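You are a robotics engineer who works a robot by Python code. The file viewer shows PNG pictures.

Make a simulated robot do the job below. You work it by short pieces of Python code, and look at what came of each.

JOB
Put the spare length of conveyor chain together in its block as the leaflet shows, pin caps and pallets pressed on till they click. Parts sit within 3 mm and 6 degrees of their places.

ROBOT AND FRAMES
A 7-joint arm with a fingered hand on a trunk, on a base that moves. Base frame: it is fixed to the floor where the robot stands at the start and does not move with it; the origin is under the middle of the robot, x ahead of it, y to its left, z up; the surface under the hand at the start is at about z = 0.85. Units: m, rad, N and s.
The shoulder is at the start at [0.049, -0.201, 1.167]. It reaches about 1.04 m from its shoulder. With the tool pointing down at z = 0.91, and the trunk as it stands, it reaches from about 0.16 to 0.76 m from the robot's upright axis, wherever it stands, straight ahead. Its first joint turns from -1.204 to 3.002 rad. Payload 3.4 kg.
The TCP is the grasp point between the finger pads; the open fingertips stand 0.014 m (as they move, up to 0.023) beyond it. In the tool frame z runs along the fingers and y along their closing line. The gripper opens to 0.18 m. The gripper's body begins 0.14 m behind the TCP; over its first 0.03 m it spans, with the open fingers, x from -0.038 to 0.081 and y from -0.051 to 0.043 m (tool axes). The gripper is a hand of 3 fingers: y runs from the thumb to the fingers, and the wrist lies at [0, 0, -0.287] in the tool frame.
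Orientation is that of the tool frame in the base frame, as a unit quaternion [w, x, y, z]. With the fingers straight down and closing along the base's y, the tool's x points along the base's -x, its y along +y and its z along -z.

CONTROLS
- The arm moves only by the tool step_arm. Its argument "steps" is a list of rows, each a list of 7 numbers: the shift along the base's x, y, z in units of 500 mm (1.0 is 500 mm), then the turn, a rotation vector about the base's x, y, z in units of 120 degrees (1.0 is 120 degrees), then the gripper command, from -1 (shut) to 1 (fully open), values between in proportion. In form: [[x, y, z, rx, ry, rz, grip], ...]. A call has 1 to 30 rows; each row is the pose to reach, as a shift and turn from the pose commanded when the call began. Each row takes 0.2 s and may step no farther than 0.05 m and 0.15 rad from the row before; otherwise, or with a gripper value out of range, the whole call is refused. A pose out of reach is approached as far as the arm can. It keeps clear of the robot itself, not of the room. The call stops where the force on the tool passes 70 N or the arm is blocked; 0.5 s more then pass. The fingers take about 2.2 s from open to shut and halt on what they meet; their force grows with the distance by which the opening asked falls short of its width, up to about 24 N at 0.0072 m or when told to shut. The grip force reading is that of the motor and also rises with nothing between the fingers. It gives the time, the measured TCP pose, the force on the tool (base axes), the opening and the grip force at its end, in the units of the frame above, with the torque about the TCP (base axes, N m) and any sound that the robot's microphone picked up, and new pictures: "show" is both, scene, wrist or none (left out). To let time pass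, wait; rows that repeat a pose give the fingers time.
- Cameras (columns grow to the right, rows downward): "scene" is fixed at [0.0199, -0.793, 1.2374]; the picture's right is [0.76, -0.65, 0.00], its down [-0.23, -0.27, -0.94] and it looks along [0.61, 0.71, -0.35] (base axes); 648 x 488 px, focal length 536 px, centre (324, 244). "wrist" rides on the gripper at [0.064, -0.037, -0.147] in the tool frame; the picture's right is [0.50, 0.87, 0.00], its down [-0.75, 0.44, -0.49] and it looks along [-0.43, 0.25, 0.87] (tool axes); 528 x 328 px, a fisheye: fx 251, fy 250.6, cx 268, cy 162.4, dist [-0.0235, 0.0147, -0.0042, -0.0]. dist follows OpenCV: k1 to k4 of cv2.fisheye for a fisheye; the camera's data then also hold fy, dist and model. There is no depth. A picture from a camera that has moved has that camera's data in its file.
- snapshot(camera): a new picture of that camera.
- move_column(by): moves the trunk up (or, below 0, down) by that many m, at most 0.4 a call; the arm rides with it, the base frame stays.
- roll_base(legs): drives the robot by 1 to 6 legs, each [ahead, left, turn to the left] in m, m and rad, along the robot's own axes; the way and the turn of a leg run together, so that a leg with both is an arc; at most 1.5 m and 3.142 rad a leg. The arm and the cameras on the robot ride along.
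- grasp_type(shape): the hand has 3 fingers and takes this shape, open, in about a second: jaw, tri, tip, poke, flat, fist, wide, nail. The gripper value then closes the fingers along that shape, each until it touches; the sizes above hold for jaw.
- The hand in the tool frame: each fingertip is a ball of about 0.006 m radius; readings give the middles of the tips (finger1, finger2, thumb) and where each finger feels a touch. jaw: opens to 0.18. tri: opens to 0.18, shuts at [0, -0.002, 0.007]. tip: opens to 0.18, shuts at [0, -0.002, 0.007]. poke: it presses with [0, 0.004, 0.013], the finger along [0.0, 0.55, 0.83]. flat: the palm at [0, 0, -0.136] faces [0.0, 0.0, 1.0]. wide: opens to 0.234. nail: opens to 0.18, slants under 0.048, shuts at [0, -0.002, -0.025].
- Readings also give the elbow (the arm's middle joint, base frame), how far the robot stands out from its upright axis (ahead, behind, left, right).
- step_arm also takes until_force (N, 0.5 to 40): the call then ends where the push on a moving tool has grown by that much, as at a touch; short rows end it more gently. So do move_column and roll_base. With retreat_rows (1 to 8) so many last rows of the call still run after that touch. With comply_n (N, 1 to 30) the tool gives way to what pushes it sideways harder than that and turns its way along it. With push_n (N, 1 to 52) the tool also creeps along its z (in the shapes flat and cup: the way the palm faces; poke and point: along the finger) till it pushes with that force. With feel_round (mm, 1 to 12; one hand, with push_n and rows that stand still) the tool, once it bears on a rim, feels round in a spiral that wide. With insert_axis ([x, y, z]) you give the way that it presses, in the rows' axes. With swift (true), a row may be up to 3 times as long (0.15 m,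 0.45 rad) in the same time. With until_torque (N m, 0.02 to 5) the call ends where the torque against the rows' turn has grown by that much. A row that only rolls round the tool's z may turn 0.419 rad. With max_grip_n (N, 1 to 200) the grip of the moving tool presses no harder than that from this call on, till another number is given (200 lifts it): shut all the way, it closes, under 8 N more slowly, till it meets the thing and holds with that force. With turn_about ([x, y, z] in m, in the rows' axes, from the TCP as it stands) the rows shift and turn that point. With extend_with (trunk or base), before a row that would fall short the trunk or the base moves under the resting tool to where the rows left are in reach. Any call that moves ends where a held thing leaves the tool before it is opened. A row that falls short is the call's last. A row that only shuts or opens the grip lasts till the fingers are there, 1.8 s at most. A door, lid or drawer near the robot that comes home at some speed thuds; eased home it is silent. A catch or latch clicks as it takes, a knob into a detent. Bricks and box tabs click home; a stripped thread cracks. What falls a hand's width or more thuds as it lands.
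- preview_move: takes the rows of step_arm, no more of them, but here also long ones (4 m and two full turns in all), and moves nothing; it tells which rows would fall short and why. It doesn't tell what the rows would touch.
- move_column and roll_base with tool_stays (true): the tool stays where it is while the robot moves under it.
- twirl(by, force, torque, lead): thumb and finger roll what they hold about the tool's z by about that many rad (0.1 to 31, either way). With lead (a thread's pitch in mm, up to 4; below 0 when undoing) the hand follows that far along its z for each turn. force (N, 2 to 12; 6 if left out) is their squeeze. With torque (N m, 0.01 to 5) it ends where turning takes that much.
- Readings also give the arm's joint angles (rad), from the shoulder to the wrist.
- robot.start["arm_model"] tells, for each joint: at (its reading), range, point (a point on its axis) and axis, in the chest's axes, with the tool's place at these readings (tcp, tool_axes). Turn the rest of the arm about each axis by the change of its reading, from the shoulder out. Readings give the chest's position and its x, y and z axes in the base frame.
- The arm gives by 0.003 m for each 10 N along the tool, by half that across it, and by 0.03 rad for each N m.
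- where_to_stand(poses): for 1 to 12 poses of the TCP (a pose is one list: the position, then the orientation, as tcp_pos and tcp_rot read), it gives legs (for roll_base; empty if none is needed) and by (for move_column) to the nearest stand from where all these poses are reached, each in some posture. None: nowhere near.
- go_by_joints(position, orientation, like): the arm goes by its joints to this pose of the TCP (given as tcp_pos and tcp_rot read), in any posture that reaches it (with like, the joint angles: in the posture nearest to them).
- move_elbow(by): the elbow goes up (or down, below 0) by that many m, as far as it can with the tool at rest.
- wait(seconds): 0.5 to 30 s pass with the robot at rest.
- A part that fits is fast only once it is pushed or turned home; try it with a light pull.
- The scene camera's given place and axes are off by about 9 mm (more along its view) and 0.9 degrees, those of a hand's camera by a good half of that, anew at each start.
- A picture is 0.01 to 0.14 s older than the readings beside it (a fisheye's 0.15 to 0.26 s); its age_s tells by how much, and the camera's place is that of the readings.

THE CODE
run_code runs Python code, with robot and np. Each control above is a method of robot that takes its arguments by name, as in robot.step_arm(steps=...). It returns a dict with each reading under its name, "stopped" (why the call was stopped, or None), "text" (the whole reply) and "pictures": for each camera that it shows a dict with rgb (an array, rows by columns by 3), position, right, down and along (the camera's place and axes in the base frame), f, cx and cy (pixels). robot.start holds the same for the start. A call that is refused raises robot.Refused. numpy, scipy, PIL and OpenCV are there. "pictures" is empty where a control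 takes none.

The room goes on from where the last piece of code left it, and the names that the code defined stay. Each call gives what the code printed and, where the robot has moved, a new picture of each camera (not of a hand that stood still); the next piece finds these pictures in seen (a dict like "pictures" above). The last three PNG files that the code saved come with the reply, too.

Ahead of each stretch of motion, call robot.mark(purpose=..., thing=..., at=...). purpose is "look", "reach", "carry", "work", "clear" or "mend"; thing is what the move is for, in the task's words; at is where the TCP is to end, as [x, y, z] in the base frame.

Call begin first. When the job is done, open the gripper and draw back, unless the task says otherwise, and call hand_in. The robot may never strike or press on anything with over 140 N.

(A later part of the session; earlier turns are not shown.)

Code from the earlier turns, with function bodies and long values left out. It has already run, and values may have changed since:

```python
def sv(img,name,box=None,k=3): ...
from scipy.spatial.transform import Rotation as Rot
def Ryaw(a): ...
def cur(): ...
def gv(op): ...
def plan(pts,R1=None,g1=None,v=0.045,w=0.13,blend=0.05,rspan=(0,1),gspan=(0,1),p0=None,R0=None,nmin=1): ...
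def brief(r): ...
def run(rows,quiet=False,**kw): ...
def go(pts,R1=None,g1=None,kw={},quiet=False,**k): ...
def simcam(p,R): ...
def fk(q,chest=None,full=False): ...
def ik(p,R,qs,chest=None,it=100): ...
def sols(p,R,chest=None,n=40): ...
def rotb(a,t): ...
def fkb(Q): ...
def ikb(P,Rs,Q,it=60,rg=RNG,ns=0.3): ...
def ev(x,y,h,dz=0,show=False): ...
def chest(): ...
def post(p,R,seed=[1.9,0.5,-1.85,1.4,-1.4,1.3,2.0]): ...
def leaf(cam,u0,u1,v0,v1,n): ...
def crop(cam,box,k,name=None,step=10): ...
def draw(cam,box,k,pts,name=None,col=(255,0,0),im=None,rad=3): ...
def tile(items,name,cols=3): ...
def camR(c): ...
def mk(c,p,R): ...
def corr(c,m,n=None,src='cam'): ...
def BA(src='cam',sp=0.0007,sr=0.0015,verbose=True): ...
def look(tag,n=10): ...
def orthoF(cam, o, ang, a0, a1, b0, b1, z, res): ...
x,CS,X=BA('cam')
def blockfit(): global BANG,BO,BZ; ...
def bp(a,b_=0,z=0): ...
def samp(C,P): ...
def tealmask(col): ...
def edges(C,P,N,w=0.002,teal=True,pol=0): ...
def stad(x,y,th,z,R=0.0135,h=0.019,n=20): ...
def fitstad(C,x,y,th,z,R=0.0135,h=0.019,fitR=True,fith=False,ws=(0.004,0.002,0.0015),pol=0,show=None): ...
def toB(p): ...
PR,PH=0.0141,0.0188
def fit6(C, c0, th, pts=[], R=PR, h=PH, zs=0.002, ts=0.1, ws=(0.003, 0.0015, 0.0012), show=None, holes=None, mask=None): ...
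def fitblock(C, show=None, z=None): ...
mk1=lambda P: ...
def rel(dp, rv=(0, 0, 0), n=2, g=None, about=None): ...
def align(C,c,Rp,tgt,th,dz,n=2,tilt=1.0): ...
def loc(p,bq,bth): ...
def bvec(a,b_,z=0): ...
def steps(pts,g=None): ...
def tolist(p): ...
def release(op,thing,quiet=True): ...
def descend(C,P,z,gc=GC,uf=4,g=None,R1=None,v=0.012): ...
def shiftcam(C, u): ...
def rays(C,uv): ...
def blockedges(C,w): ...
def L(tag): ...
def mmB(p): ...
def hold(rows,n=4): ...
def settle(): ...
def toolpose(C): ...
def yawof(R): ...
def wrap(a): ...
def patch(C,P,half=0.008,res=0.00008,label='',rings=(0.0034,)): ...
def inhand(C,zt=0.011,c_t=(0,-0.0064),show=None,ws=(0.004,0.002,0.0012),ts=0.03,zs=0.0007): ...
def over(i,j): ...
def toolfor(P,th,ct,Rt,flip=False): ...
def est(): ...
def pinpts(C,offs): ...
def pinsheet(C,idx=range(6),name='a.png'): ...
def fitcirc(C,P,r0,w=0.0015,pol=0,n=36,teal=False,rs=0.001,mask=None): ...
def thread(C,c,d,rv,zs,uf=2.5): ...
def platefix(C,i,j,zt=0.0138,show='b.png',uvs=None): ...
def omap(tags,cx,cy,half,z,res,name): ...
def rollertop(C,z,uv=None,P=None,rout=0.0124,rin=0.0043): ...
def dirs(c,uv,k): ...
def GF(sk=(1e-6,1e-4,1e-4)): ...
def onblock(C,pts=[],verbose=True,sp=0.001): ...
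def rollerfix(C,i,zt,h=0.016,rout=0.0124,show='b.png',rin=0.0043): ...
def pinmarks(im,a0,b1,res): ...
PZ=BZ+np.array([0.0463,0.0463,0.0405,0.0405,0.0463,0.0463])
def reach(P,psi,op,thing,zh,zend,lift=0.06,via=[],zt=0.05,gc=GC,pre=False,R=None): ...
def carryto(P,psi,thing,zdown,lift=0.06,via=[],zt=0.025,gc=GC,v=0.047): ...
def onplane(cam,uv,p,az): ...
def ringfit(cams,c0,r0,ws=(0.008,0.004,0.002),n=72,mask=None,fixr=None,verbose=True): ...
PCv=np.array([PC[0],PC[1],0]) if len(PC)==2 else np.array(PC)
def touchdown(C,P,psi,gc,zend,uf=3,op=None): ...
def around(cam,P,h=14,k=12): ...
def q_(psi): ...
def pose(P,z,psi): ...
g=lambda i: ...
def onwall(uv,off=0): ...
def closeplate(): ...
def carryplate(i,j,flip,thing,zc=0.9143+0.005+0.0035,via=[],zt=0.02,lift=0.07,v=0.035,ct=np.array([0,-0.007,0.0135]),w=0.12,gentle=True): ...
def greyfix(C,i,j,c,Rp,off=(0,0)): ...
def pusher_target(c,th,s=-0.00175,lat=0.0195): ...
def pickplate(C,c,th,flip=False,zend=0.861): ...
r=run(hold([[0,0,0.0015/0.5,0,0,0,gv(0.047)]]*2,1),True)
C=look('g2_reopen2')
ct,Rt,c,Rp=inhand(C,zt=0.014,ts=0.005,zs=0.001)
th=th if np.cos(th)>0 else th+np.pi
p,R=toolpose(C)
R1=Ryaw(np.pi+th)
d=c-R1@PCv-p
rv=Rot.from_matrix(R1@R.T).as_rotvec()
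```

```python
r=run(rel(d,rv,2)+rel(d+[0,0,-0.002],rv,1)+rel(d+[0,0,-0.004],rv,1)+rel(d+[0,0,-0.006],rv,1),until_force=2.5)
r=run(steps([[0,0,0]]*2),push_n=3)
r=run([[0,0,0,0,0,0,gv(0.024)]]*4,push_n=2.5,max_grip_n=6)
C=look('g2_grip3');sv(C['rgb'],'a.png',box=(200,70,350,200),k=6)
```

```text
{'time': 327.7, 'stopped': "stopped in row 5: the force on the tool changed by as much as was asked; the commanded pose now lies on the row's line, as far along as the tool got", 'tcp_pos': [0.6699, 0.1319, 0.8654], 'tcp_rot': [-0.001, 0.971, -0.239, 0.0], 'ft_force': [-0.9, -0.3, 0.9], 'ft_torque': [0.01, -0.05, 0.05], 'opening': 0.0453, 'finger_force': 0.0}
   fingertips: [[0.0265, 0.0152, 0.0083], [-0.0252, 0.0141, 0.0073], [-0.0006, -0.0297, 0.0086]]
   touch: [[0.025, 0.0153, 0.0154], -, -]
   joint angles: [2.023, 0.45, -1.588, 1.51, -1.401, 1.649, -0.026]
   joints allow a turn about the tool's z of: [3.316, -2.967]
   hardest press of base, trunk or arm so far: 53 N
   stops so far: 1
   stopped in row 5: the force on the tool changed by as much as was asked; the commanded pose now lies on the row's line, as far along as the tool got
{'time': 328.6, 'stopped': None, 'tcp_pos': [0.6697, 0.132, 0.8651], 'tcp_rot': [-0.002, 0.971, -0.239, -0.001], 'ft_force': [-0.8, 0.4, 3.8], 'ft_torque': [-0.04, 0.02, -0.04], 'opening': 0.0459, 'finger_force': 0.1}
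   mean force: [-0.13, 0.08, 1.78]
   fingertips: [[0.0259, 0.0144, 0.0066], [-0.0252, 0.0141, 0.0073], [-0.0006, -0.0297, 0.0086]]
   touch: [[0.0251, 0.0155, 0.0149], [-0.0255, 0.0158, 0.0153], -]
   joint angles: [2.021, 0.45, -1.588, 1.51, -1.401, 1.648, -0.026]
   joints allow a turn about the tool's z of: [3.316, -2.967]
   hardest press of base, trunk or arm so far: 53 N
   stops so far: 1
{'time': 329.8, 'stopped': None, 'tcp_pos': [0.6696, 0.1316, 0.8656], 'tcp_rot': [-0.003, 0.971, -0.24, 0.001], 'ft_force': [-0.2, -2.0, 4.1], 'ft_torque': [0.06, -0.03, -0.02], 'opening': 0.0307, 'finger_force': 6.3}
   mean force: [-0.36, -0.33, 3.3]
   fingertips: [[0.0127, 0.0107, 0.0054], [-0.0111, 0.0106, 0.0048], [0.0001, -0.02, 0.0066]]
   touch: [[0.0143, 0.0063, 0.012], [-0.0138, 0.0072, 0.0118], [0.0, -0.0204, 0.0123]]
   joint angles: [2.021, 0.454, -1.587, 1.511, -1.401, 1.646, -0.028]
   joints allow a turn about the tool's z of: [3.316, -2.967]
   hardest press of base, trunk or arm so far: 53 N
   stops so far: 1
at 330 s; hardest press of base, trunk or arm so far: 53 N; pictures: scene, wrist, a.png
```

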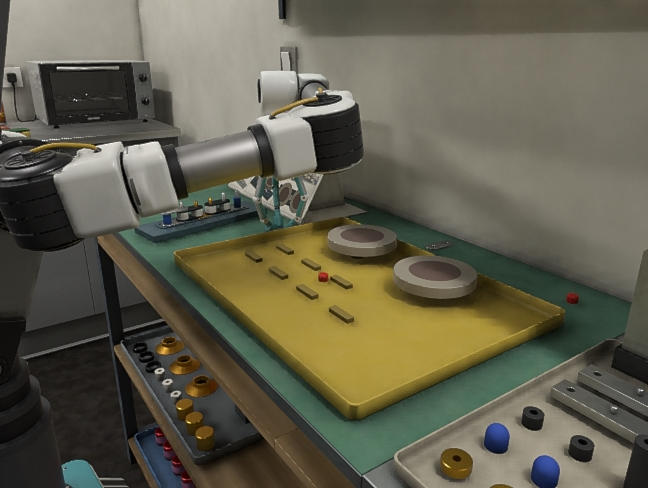

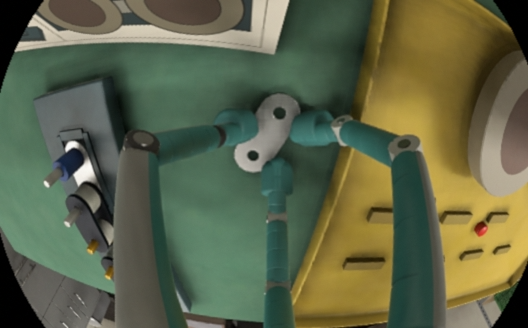

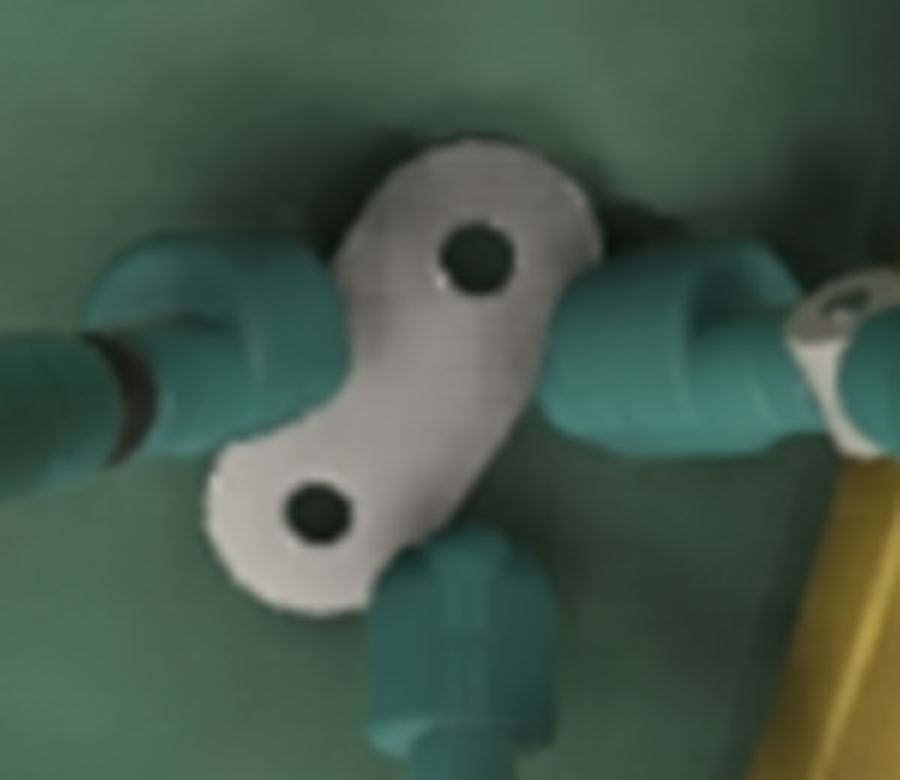

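```python
def closeplate():
    run(steps([[0,0,0]]*2),True,push_n=3)
    return run([[0,0,0,0,0,0,gv(0.024)]]*4,push_n=2.5,max_grip_n=6)
r=carryplate(2,3,False,'second grey outer plate onto pins 3 and 4',zc=PZ[2]+0.005+0.0035,lift=0.085,zt=0.03)
if isinstance(r,dict) and not r['stopped']:
    C0=look('g2_hover');C=onblock(C0);pinsheet(C);ct,Rt,c,Rp=inhand(C,zt=0.013,show='b.png');d,dth=greyfix(C,2,3,c,Rp)
```

```text
13 every row is in reach
{'time': 333.3, 'stopped': None, 'tcp_pos': [0.5684, 0.2796, 0.9282], 'tcp_rot': [-0.001, 0.999, 0.043, 0.003], 'ft_force': [1.3, 1.0, -0.4], 'ft_torque': [0.03, -0.01, -0.04], 'opening': 0.0293, 'finger_force': 6.0}
   mean force: [-0.01, 0.4, -0.68]
   fingertips: [[0.0121, 0.0103, 0.0055], [-0.0102, 0.01, 0.0049], [0.0001, -0.02, 0.0066]]
   touch: [[0.013, 0.007, 0.0122], [-0.0127, 0.0054, 0.0122], [0.0003, -0.0209, 0.013]]
   joint angles: [2.101, 0.129, -1.482, 1.508, -1.312, 1.709, -0.248]
   joints allow a turn about the tool's z of: [4.014, -2.793]
   hardest press of base, trunk or arm so far: 53 N
   stops so far: 1
cam shift mm [-0.89  0.45 -0.32] deg [0.03 0.   0.01] edges [(94, -0.04), (95, -0.06), (3, 0.37), (18, 0.0)] pts []
pose [0.5689 0.2879 0.9175] tilt [-1.14 -0.46] yaw 5.16 n 41 med 0.10 pts []
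in hand [ 0.36 -7.62 12.65] yaw -0.37
hole [-17.98   0.92] model [-17.95   0.69] [ 0.0041 36.      0.2167]
hole [19.56  1.32] model [19.55  1.35] [ 0.0041 36.      0.0659]
spacing 37.54 by holes [-1.1407 -0.8984] 0.08 by outline [-1.1516 -0.7924] -0.32
at 333 s; hardest press of base, trunk or arm so far: 53 N; pictures: scene, wrist, a.png, b.png
```

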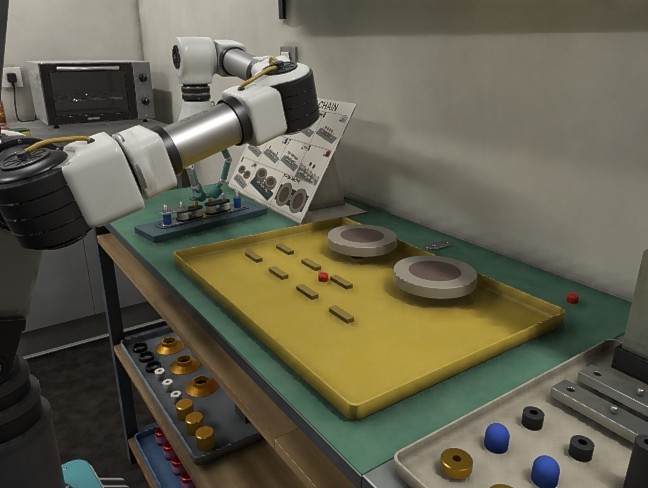

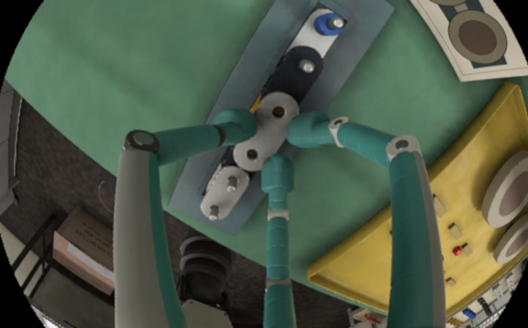

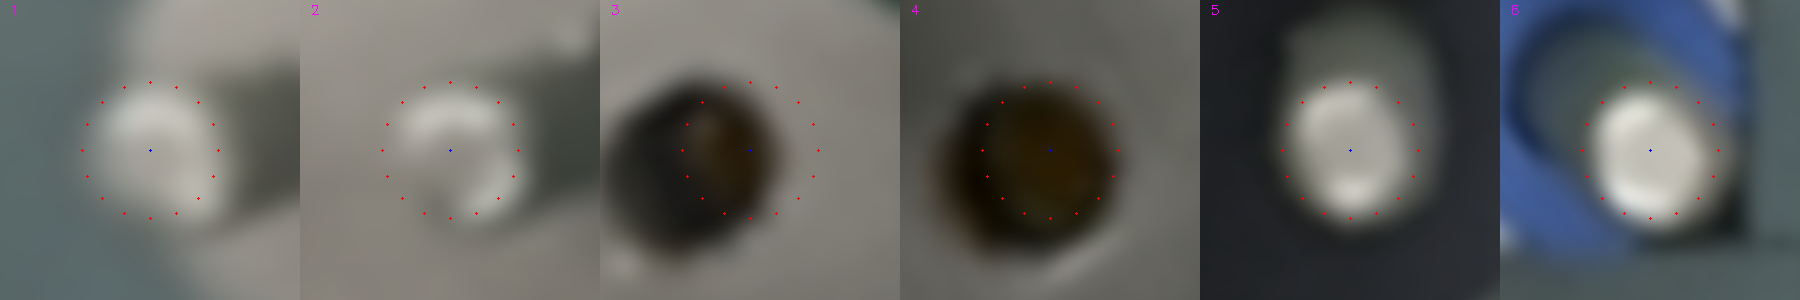

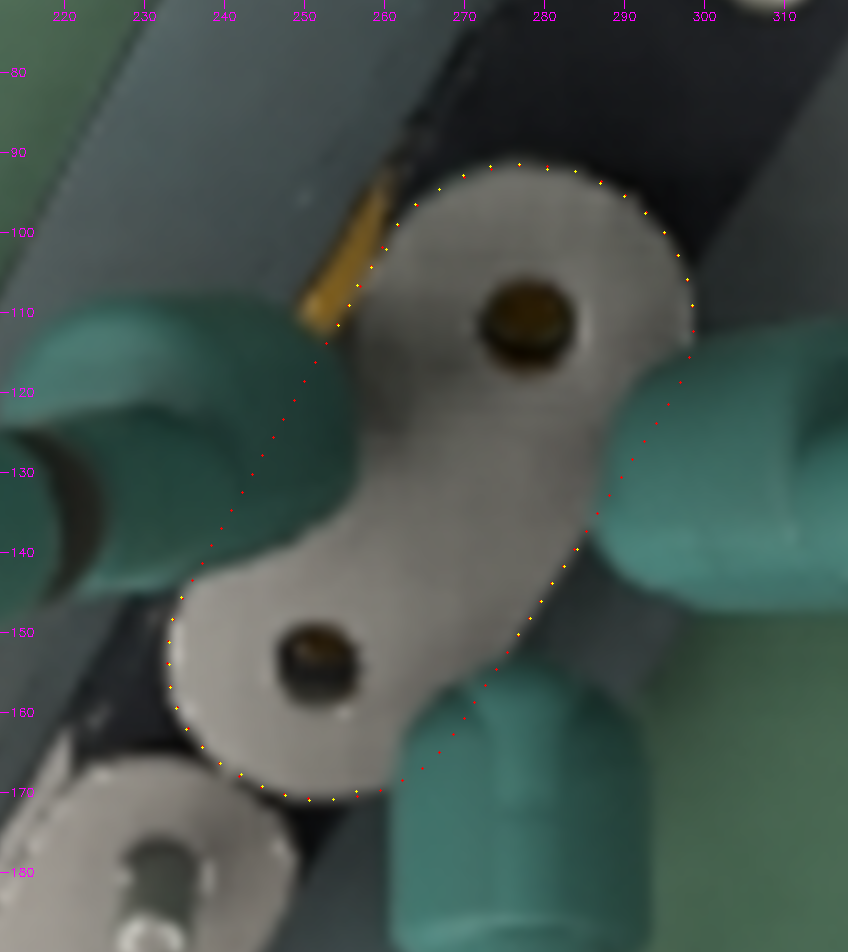

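```python
r=thread(C,c,d+bvec(0.0001,-0.0001),[0,0,dth],[1,3,5.5,8,11,14.5,17.5,19.5,20.8],uf=2.5)
C0=look('g2_down');sv(C0['rgb'],'a.png',box=(200,70,350,200),k=6)
```

```text
{'time': 335.6, 'stopped': "stopped in row 9: the force on the tool changed by as much as was asked; the commanded pose now lies on the row's line, as far along as the tool got", 'tcp_pos': [0.5668, 0.2796, 0.9108], 'tcp_rot': [-0.001, 0.999, 0.043, 0.003], 'ft_force': [0.2, -0.2, 0.9], 'ft_torque': [0.01, -0.01, -0.01], 'opening': 0.0293, 'finger_force': 6.1}
   fingertips: [[0.0121, 0.0103, 0.0055], [-0.0102, 0.01, 0.0049], [0.0001, -0.02, 0.0066]]
   touch: [[0.0131, 0.006, 0.0125], [-0.0117, 0.0059, 0.0118], [-0.0001, -0.0209, 0.0132]]
   joint angles: [2.077, 0.134, -1.494, 1.531, -1.332, 1.686, -0.237]
   joints allow a turn about the tool's z of: [3.84, -2.793]
   hardest press of base, trunk or arm so far: 53 N
   stops so far: 1
   stopped in row 9: the force on the tool changed by as much as was asked; the commanded pose now lies on the row's line, as far along as the tool got
at 336 s; hardest press of base, trunk or arm so far: 53 N; pictures: scene, wrist, a.png
```

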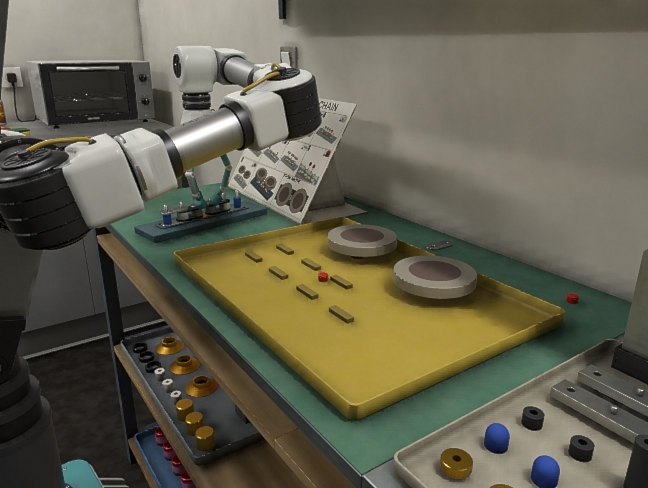

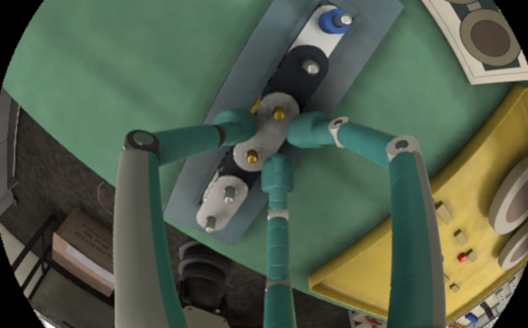

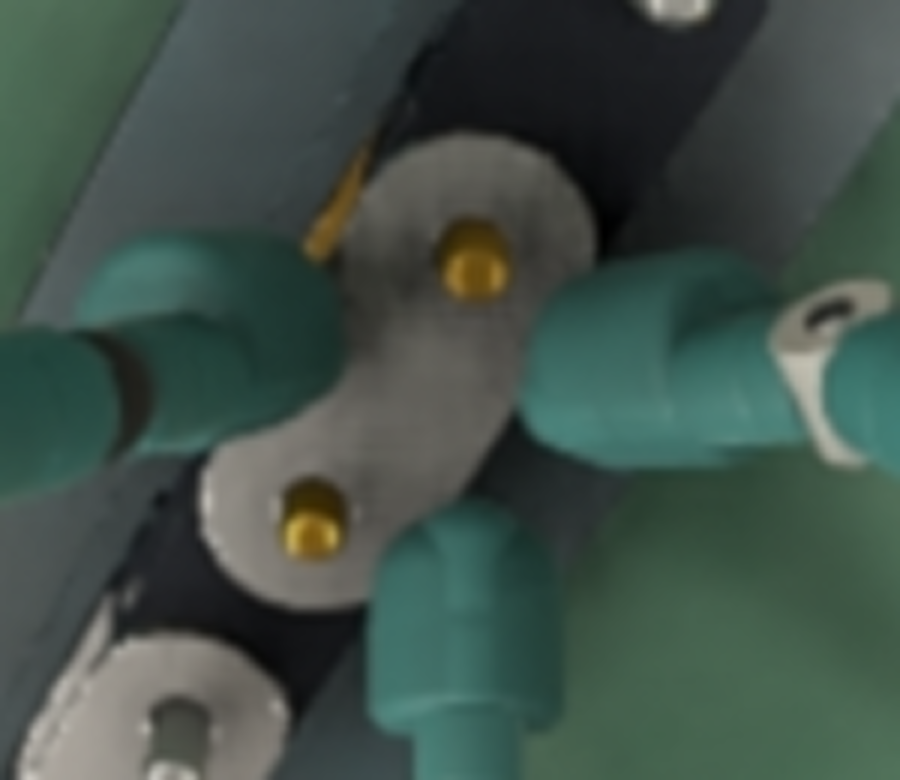

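```python
r=release(0.044,'second grey outer plate')
th=np.radians(-7.3);ax=np.array([np.cos(th),np.sin(th),0]);Pe=X['g3']-ax*(0.01875+0.003)
r=reach(Pe,np.radians(22.7),0.038,'third grey outer plate',0.885,0.865,lift=0.05,zt=0.055,gc=np.zeros(3))
if isinstance(r,dict):
    print(r['elbow'],r['stands out'])
    C=look('g3_pre');sv(C['rgb'],'a.png',k=2.5);p,R=toolpose(C)
    c,Rp=fit6(C,X['g3'],th,[],R=PR,h=0.01875,zs=0.0003,ts=0.003,ws=(0.005,0.003,0.0015),show='b.png')
    omap([C],0.86,-0.15,0.10,0.850,0.00025,'c.png')
```

```text
25 every row is in reach
{'time': 343.1, 'stopped': None, 'tcp_pos': [0.851, -0.1528, 0.886], 'tcp_rot': [0.001, -0.195, 0.981, 0.005], 'ft_force': [-0.1, 0.1, 0.3], 'ft_torque': [0.0, 0.0, 0.0], 'opening': 0.0377, 'finger_force': 0.1}
   mean force: [0.06, 0.03, -0.02]
   fingertips: [[0.0217, 0.0135, 0.0068], [-0.0227, 0.0133, 0.0073], [-0.0001, -0.0256, 0.0072]]
   joint angles: [2.051, 0.569, -1.712, 0.714, -1.428, 1.702, 1.316]
   joints allow a turn about the tool's z of: [1.745, -4.189]
   hardest press of base, trunk or arm so far: 53 N
   stops so far: 1
[0.5023, -0.2297, 1.1252] [0.827, 0.28, 0.267, 0.456]
pose [ 0.871  -0.1539  0.8538] tilt [ 0.03 -0.04] yaw -7.37 n 59 med 0.12 pts []
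at 343 s; hardest press of base, trunk or arm so far: 53 N; pictures: scene, wrist, a.png, b.png, c.png
```

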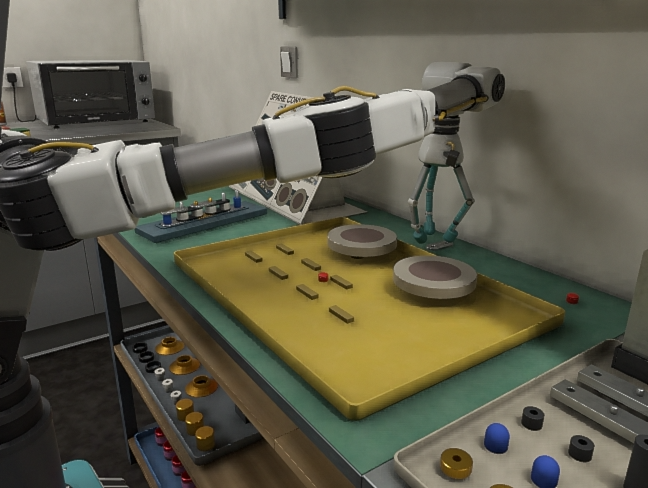

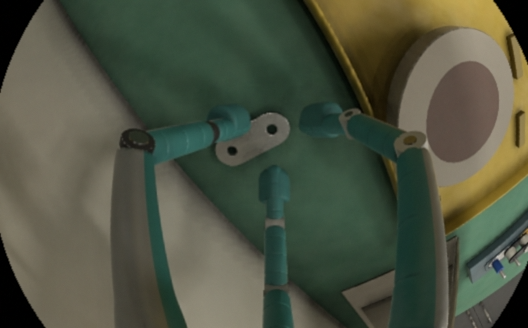

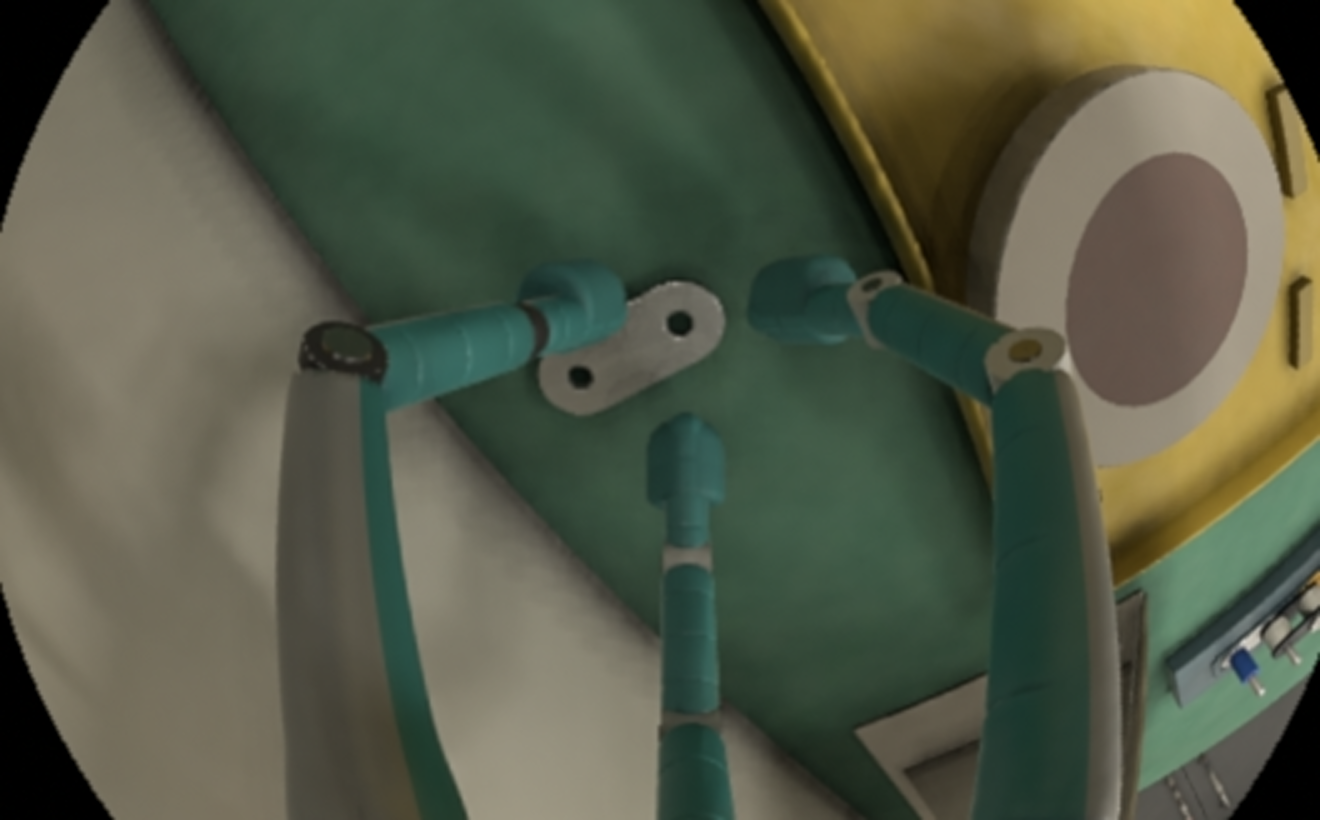

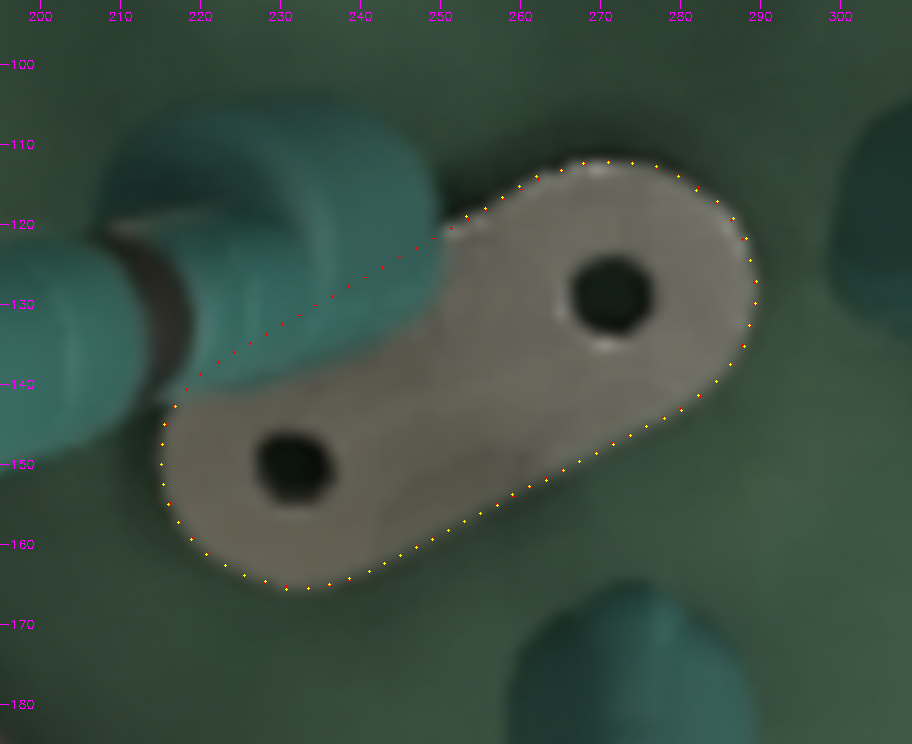

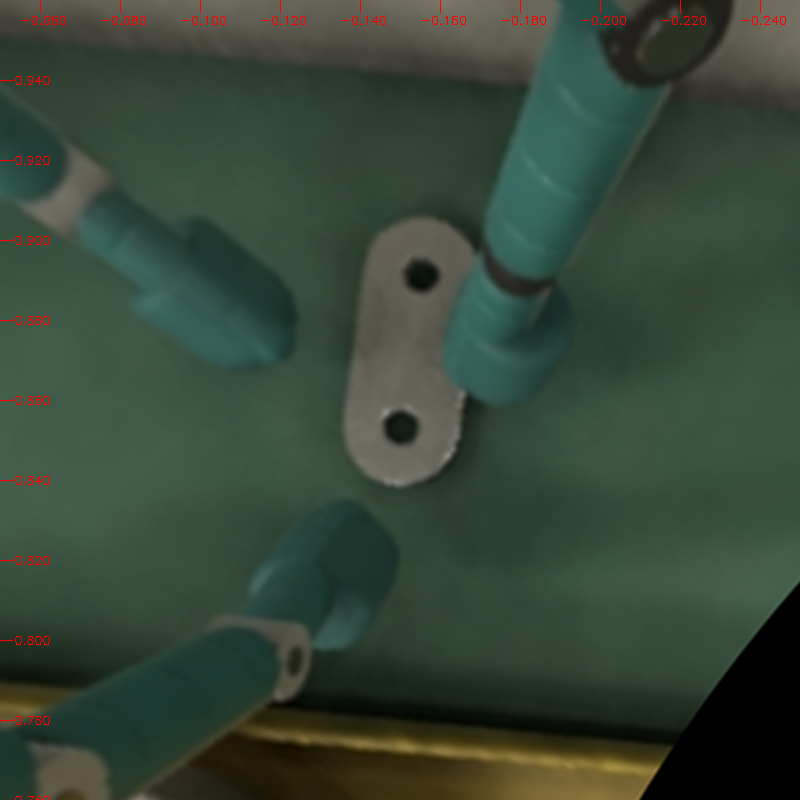

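```python
th=np.arctan2(Rp[1,0],Rp[0,0]);ax=np.array([np.cos(th),np.sin(th),0]);Pe=c-ax*(0.01875+0.003)
r=touchdown(C,Pe,th+np.radians(30),np.zeros(3),0.861,uf=2.5)
if r['stopped'] and r['tcp_pos'][2]<0.867:
    r=run([[0,0,0,0,0,0,gv(0.026)]]*3,max_grip_n=4)
    robot.mark(purpose='work',thing='draw the third grey outer plate off the wall',at=tolist(np.array(r['tcp_pos'])-0.021*ax))
    r=run(hold(steps([-ax*s_+[0,0,0.0003] for s_ in (0.002,0.006,0.011,0.016,0.021)]),2),until_force=6)
    C=look('g3_drawn');omap([C],0.85,-0.15,0.08,0.8525,0.0002,'c.png')
```

```text
lateral mm [-1.84  0.47  0.  ] turn [-0.59 -0.12  0.04] z 0.8873178976132428
{'time': 345.1, 'stopped': "stopped in row 6: the force on the tool changed by as much as was asked; the commanded pose now lies on the row's line, as far along as the tool got", 'tcp_pos': [0.8486, -0.1523, 0.8643], 'tcp_rot': [-0.002, -0.196, 0.981, 0.0], 'ft_force': [0.2, -0.3, 0.8], 'ft_torque': [0.02, 0.0, 0.01], 'opening': 0.0377, 'finger_force': 0.0}
   fingertips: [[0.0217, 0.0135, 0.0068], [-0.0227, 0.0133, 0.0073], [-0.0001, -0.0256, 0.0072]]
   joint angles: [2.026, 0.583, -1.716, 0.754, -1.438, 1.672, 1.34]
   joints allow a turn about the tool's z of: [1.571, -4.189]
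   hardest press of base, trunk or arm so far: 53 N
   stops so far: 1
   stopped in row 6: the force on the tool changed by as much as was asked; the commanded pose now lies on the row's line, as far along as the tool got
{'time': 346.2, 'stopped': None, 'tcp_pos': [0.8492, -0.1526, 0.8661], 'tcp_rot': [-0.001, -0.195, 0.981, -0.001], 'ft_force': [0.2, 0.7, 0.6], 'ft_torque': [-0.03, 0.0, 0.02], 'opening': 0.0277, 'finger_force': 4.2}
   mean force: [0.46, -0.11, 0.4]
   fingertips: [[0.0106, 0.0055, 0.0045], [-0.0138, 0.0105, 0.0053], [-0.0003, -0.0173, 0.0064]]
   touch: [-, [-0.0154, 0.0072, 0.0129], [-0.0027, -0.0178, 0.0133]]
   joint angles: [2.026, 0.583, -1.716, 0.754, -1.438, 1.672, 1.34]
   joints allow a turn about the tool's z of: [1.571, -4.189]
   hardest press of base, trunk or arm so far: 53 N
   stops so far: 1
{'time': 347.9, 'stopped': None, 'tcp_pos': [0.8281, -0.149, 0.8664], 'tcp_rot': [0.0, -0.197, 0.98, -0.002], 'ft_force': [0.9, 0.5, 1.7], 'ft_torque': [-0.01, 0.0, 0.02], 'opening': 0.0269, 'finger_force': 3.8}
   mean force: [0.54, 0.01, 1.75]
   fingertips: [[0.0106, 0.0055, 0.0045], [-0.0138, 0.0105, 0.0053], [-0.0003, -0.0173, 0.0064]]
   touch: [-, [-0.0147, 0.0057, 0.0126], [-0.0012, -0.0183, 0.012]]
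   joint angles: [2.037, 0.649, -1.709, 0.897, -1.442, 1.669, 1.415]
   joints allow a turn about the tool's z of: [1.571, -4.363]
   hardest press of base, trunk or arm so far: 53 N
   stops so far: 1
at 348 s; hardest press of base, trunk or arm so far: 53 N; pictures: scene, wrist, c.png
```

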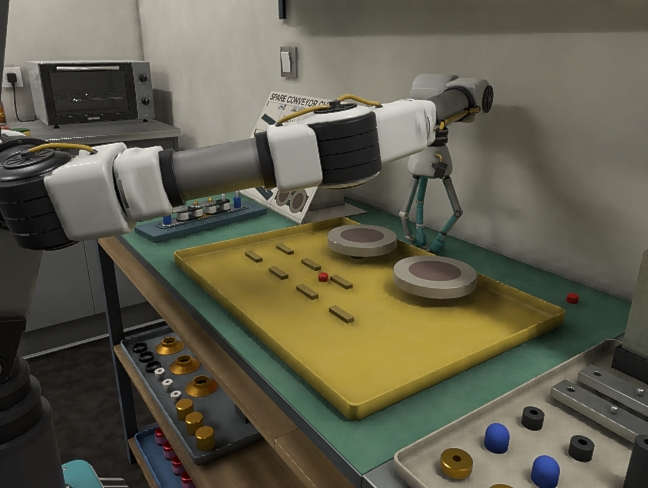

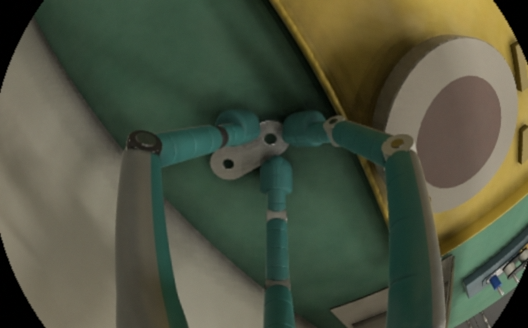

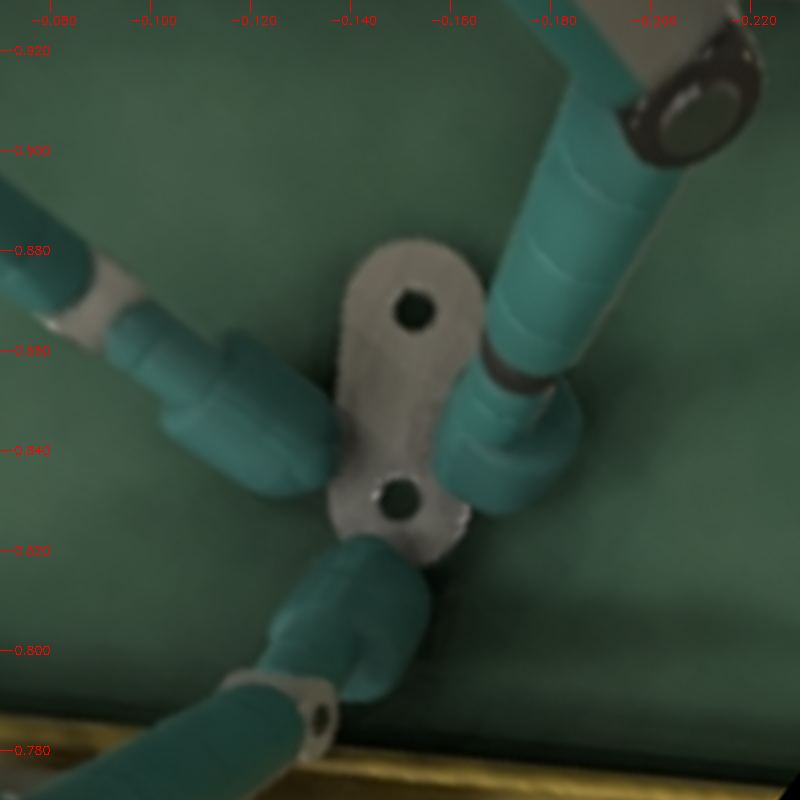

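```python
c,Rp=fit6(C,np.array([0.8492,-0.151,0.8525]),np.radians(-4.6),[],R=PR,h=0.01875,zs=0.0003,ts=0.003,ws=(0.003,0.002,0.0015))
th=np.arctan2(Rp[1,0],Rp[0,0]);Rg=Ryaw(th);tg=np.r_[c[:2],0.878]-Rg@PCv
robot.mark(purpose='reach',thing='third grey outer plate',at=tolist([tg[0],tg[1],0.865]))
r=run([[0,0,0.001/0.5,0,0,0,gv(0.035)]]*3,True)
p0,R0=cur()
rows=plan([p0+[0,0,0.016],tg+[0,0,0.004],tg],Rg,gv(0.047),rspan=(0.2,1),gspan=(0.25,0.8),blend=0.01,v=0.018,w=0.12)
r=run(hold(rows,4));print(r['stands out'])
C=look('g3_pre2')
c,Rp=fit6(C,c,th,[],R=PR,h=0.01875,zs=0.0003,ts=0.003,ws=(0.004,0.002,0.0015),show='b.png')
```

```text
pose [ 0.8488 -0.1515  0.8533] tilt [ 0.02 -0.05] yaw -4.43 n 41 med 0.16 pts []
{'time': 351.0, 'stopped': None, 'tcp_pos': [0.8494, -0.1441, 0.8777], 'tcp_rot': [-0.001, 0.037, 0.999, -0.001], 'ft_force': [0.4, 0.3, -0.4], 'ft_torque': [0.02, 0.05, -0.01], 'opening': 0.0462, 'finger_force': 0.0}
   mean force: [-0.12, -0.01, 0.24]
   fingertips: [[0.0247, 0.0136, 0.0065], [-0.0252, 0.0152, 0.0071], [-0.0006, -0.0295, 0.0069]]
   joint angles: [2.042, 0.571, -1.71, 0.749, -1.436, 1.689, 1.817]
   joints allow a turn about the tool's z of: [1.222, -4.712]
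   hardest press of base, trunk or arm so far: 53 N
   stops so far: 1
[0.845, 0.28, 0.267, 0.456]
pose [ 0.8501 -0.1517  0.8539] tilt [ 0.03 -0.02] yaw -4.98 n 70 med 0.10 pts []
at 351 s; hardest press of base, trunk or arm so far: 53 N; pictures: scene, wrist, b.png
```

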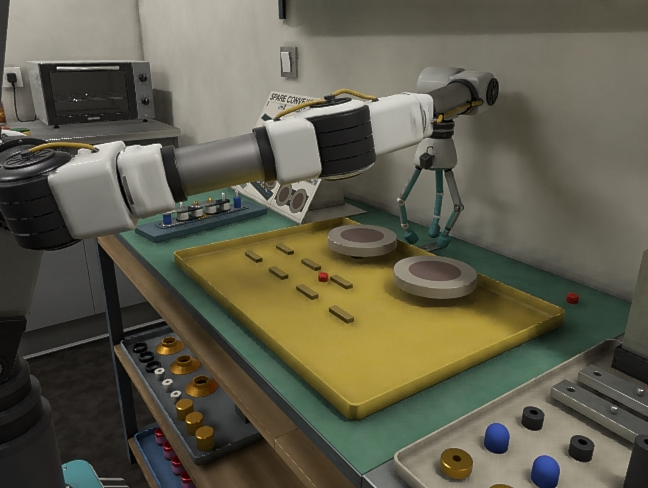

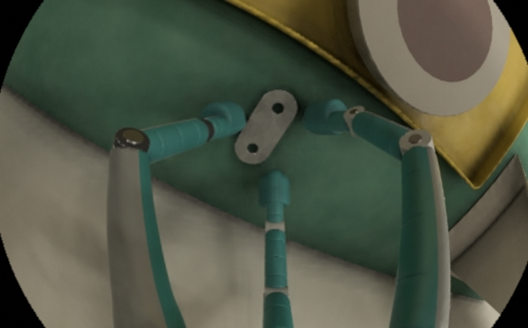

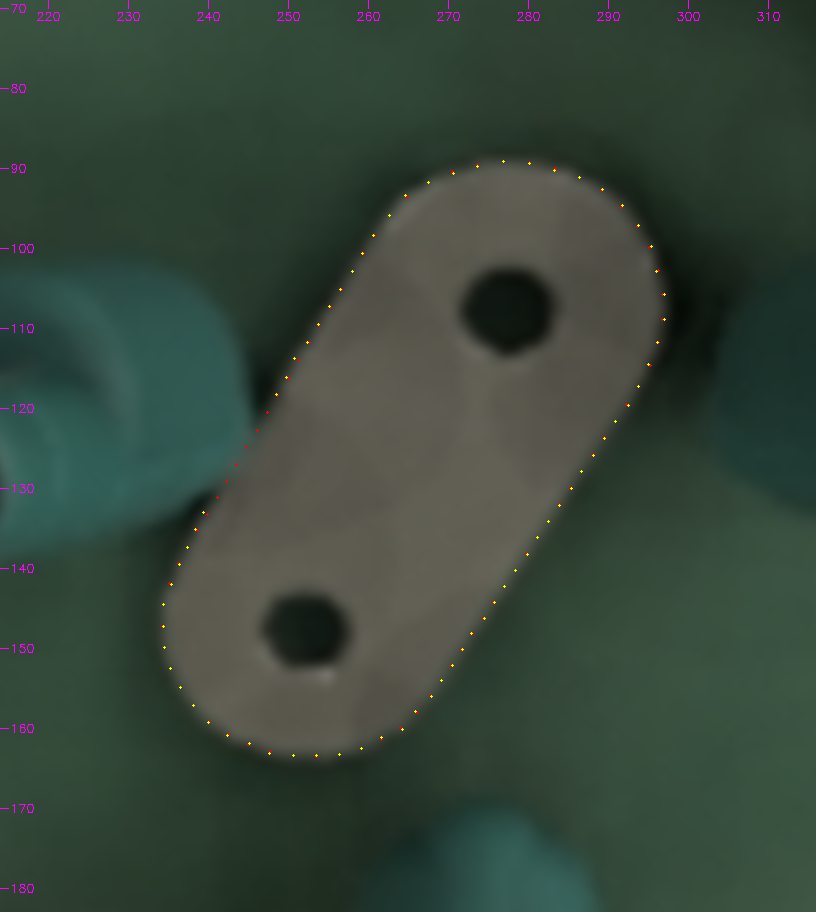

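```python
def pickplate(C,c,th,flip=False,zend=0.861):
    r=touchdown(C,c,(0 if flip else np.pi)+th,PCv,zend,uf=2.5)
    if not(r['stopped'] and r['tcp_pos'][2]<zend+0.006): print('unexpected');return False
    r=closeplate();tp=np.array(r['fingertips'])
    ok=0.0265<r['opening']<0.0325 and abs(tp[0,0])<0.0155 and abs(tp[1,0])<0.0155 and tp[2,1]>-0.022 and min(tp[0,1],tp[1,1])>0.0088
    print('in the nails' if ok else 'NOT in the nails');return ok
if pickplate(C,c,np.arctan2(Rp[1,0],Rp[0,0]),flip=True):
    r=carryplate(4,5,True,'third grey outer plate onto pins 5 and 6',lift=0.08,zt=0.02,v=0.038)
    if isinstance(r,dict) and not r['stopped']:
        C0=look('g3_hover');C=onblock(C0);pinsheet(C);ct,Rt,c,Rp=inhand(C,zt=0.013,show='b.png');d,dth=greyfix(C,4,5,c,Rp)
```

```text
lateral mm [ 0.36 -0.77  0.  ] turn [ 0.04 -0.06 -0.76] z 0.8789113651852449
{'time': 352.6, 'stopped': "stopped in row 4: the force on the tool changed by as much as was asked; the commanded pose now lies on the row's line, as far along as the tool got", 'tcp_pos': [0.8491, -0.1443, 0.8646], 'tcp_rot': [0.001, 0.045, 0.999, -0.002], 'ft_force': [-0.5, 0.0, 0.7], 'ft_torque': [0.01, 0.07, -0.02], 'opening': 0.0463, 'finger_force': 0.1}
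   fingertips: [[0.0247, 0.0136, 0.0065], [-0.0262, 0.0156, 0.0065], [-0.0006, -0.0295, 0.0069]]
   touch: [[0.0254, 0.0163, 0.0153], -, -]
   joint angles: [2.025, 0.579, -1.71, 0.768, -1.443, 1.667, 1.84]
   joints allow a turn about the tool's z of: [1.047, -4.712]
   hardest press of base, trunk or arm so far: 53 N
   stops so far: 1
   stopped in row 4: the force on the tool changed by as much as was asked; the commanded pose now lies on the row's line, as far along as the tool got
{'time': 354.7, 'stopped': None, 'tcp_pos': [0.8492, -0.1446, 0.8645], 'tcp_rot': [0.002, 0.044, 0.999, -0.004], 'ft_force': [0.8, 0.4, 2.6], 'ft_torque': [-0.02, -0.01, 0.0], 'opening': 0.0331, 'finger_force': 5.4}
   mean force: [-0.02, 0.75, 3.59]
   fingertips: [[0.0127, 0.0119, 0.0053], [-0.0121, 0.0098, 0.0049], [-0.0002, -0.0206, 0.0051]]
   touch: [[0.0126, 0.007, 0.0112], [-0.0135, 0.0062, 0.0122], [-0.0001, -0.02, 0.0117]]
   joint angles: [2.025, 0.579, -1.712, 0.768, -1.445, 1.667, 1.84]
   joints allow a turn about the tool's z of: [1.047, -4.712]
   hardest press of base, trunk or arm so far: 53 N
   stops so far: 1
NOT in the nails
at 355 s; hardest press of base, trunk or arm so far: 53 N; pictures: scene, wrist
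```

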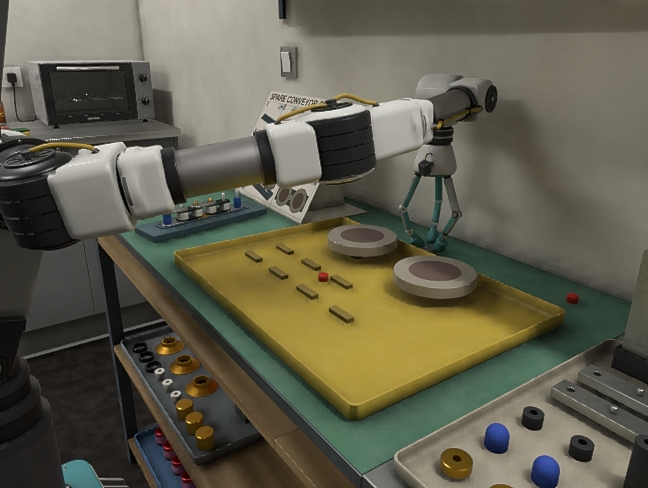

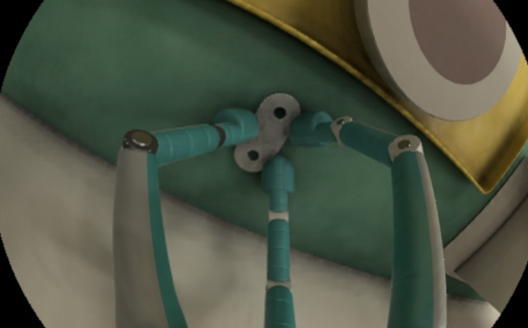

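```python
robot.mark(purpose='carry',thing='third grey outer plate onto pins 5 and 6',at=[0.642,0.299,0.911])
r=run(hold(steps([[0,0,0.002],[0,0,0.0055],[0,0,0.011]]),2))
C=look('g3_lift');ct,Rt,c,Rp=inhand(C,zt=0.013,show='b.png',zs=0.0015)
tp=np.array(r['fingertips'])
if not r['stopped'] and 0.0265<r['opening']<0.032 and min(tp[0,1],tp[1,1])>0.0088 and c[2]>0.858:
    r=carryplate(4,5,True,'third grey outer plate onto pins 5 and 6',lift=0.07,zt=0.02,v=0.038,gentle=False)
    if isinstance(r,dict) and not r['stopped']:
        C0=look('g3_hover');C=onblock(C0);pinsheet(C);ct,Rt,c,Rp=inhand(C,zt=0.013,show='b.png');d,dth=greyfix(C,4,5,c,Rp)
```

```text
{'time': 355.8, 'stopped': None, 'tcp_pos': [0.8492, -0.1465, 0.8744], 'tcp_rot': [0.002, 0.045, 0.999, -0.002], 'ft_force': [-0.1, -0.6, 0.1], 'ft_torque': [-0.04, -0.04, -0.03], 'opening': 0.0325, 'finger_force': 5.9}
   mean force: [0.11, -0.04, -0.27]
   fingertips: [[0.0122, 0.0102, 0.0054], [-0.0121, 0.0098, 0.0049], [-0.0001, -0.0197, 0.0061]]
   touch: [[0.0127, 0.0065, 0.0114], [-0.0132, 0.0068, 0.0119], [-0.0002, -0.021, 0.0118]]
   joint angles: [2.039, 0.576, -1.709, 0.757, -1.443, 1.682, 1.834]
   joints allow a turn about the tool's z of: [1.222, -4.712]
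   hardest press of base, trunk or arm so far: 53 N
   stops so far: 1
pose [ 0.8501 -0.1526  0.8643] tilt [0.34 0.41] yaw 175.04 n 44 med 0.07 pts []
in hand [ 0.73 -7.48 11.44] yaw -0.12
at 356 s; hardest press of base, trunk or arm so far: 53 N; pictures: scene, wrist, b.png
```

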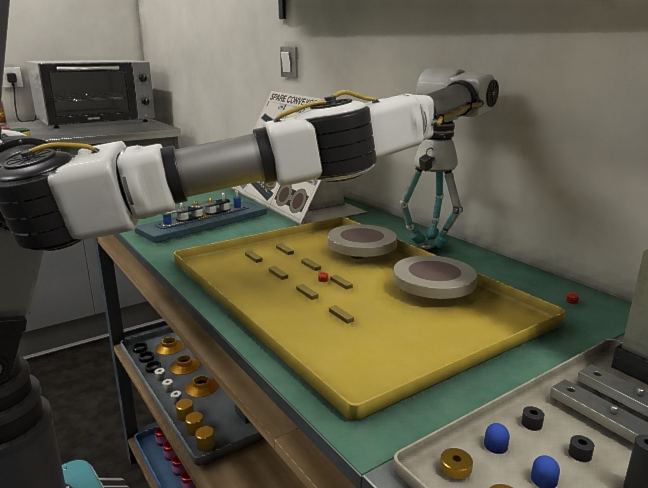

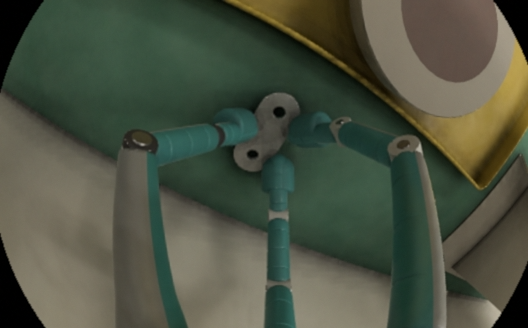

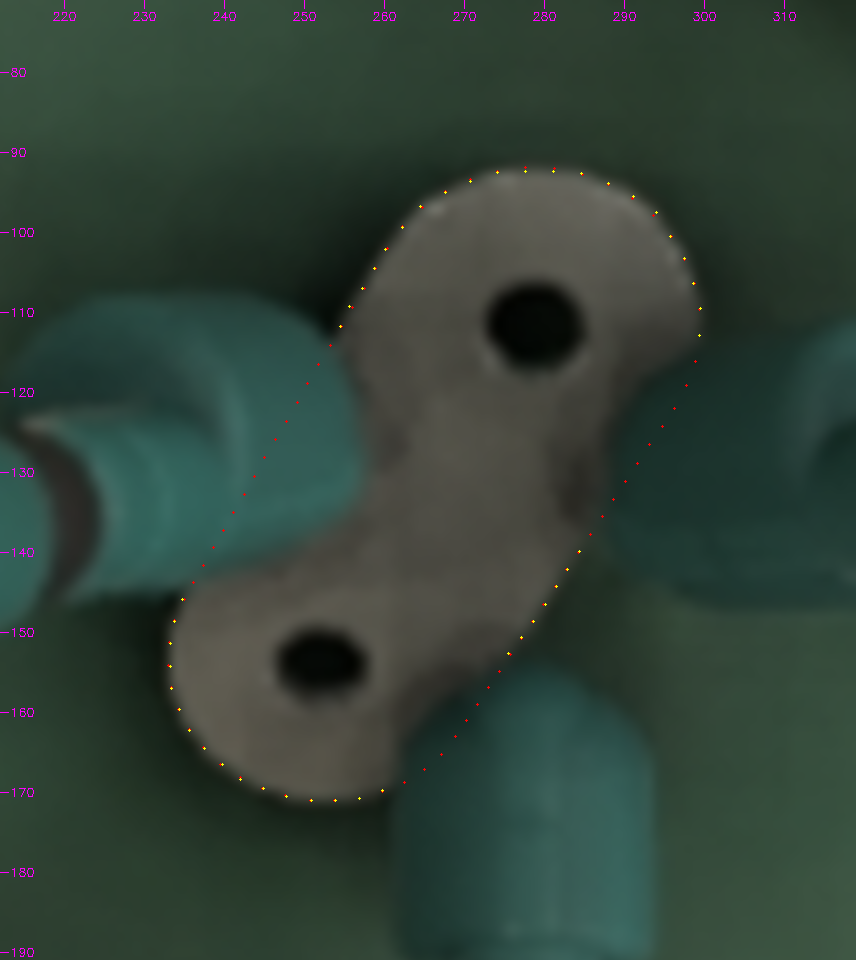

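```python
r=carryplate(4,5,True,'third grey outer plate onto pins 5 and 6',lift=0.07,zt=0.02,v=0.038,gentle=False,via=[np.array([0.69,0.09,0.955])],ct=np.array([0.0004,-0.0074,0.012]))
if isinstance(r,dict) and not r['stopped']:
    C0=look('g3_hover');C=onblock(C0);pinsheet(C);ct,Rt,c,Rp=inhand(C,zt=0.012,show='b.png');d,dth=greyfix(C,4,5,c,Rp)
```

```text
17 every row is in reach
{'time': 360.6, 'stopped': None, 'tcp_pos': [0.6393, 0.3004, 0.9356], 'tcp_rot': [-0.002, -0.039, 0.999, 0.002], 'ft_force': [0.6, 1.0, -0.3], 'ft_torque': [0.0, 0.03, -0.01], 'opening': 0.0328, 'finger_force': 5.7}
   mean force: [-0.07, 0.02, -0.68]
   fingertips: [[0.0109, 0.0106, 0.004], [-0.0121, 0.0098, 0.0049], [-0.0001, -0.0197, 0.0061]]
   touch: [[0.0129, 0.0065, 0.0109], [-0.0128, 0.0072, 0.012], [0.0004, -0.0213, 0.0121]]
   joint angles: [2.136, 0.047, -1.583, 1.211, -1.271, 1.681, 2.669]
   joints allow a turn about the tool's z of: [0.349, -5.585]
   hardest press of base, trunk or arm so far: 53 N
   stops so far: 1
cam shift mm [ 1.64  0.14 -0.74] deg [-0.02  0.   -0.01] edges [(67, 0.09), (60, 0.03), (35, -0.11), (0, 0)] pts []
pose [0.6423 0.2926 0.9243] tilt [0.37 0.78] yaw -174.69 n 43 med 0.17 pts []
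in hand [ 0.59 -7.46 12.15] yaw -0.84
hole [93.13  0.5 ] model [93.09  0.76] [ 0.0042 28.      0.0763]
hole [55.57  0.19] model [55.6   0.01] [ 0.0042 36.      0.0925]
spacing 37.56 by holes [ 0.4497 -0.3448] 0.13 by outline [ 0.4578 -0.3853] -0.55
at 361 s; hardest press of base, trunk or arm so far: 53 N; pictures: scene, wrist, a.png, b.png
```

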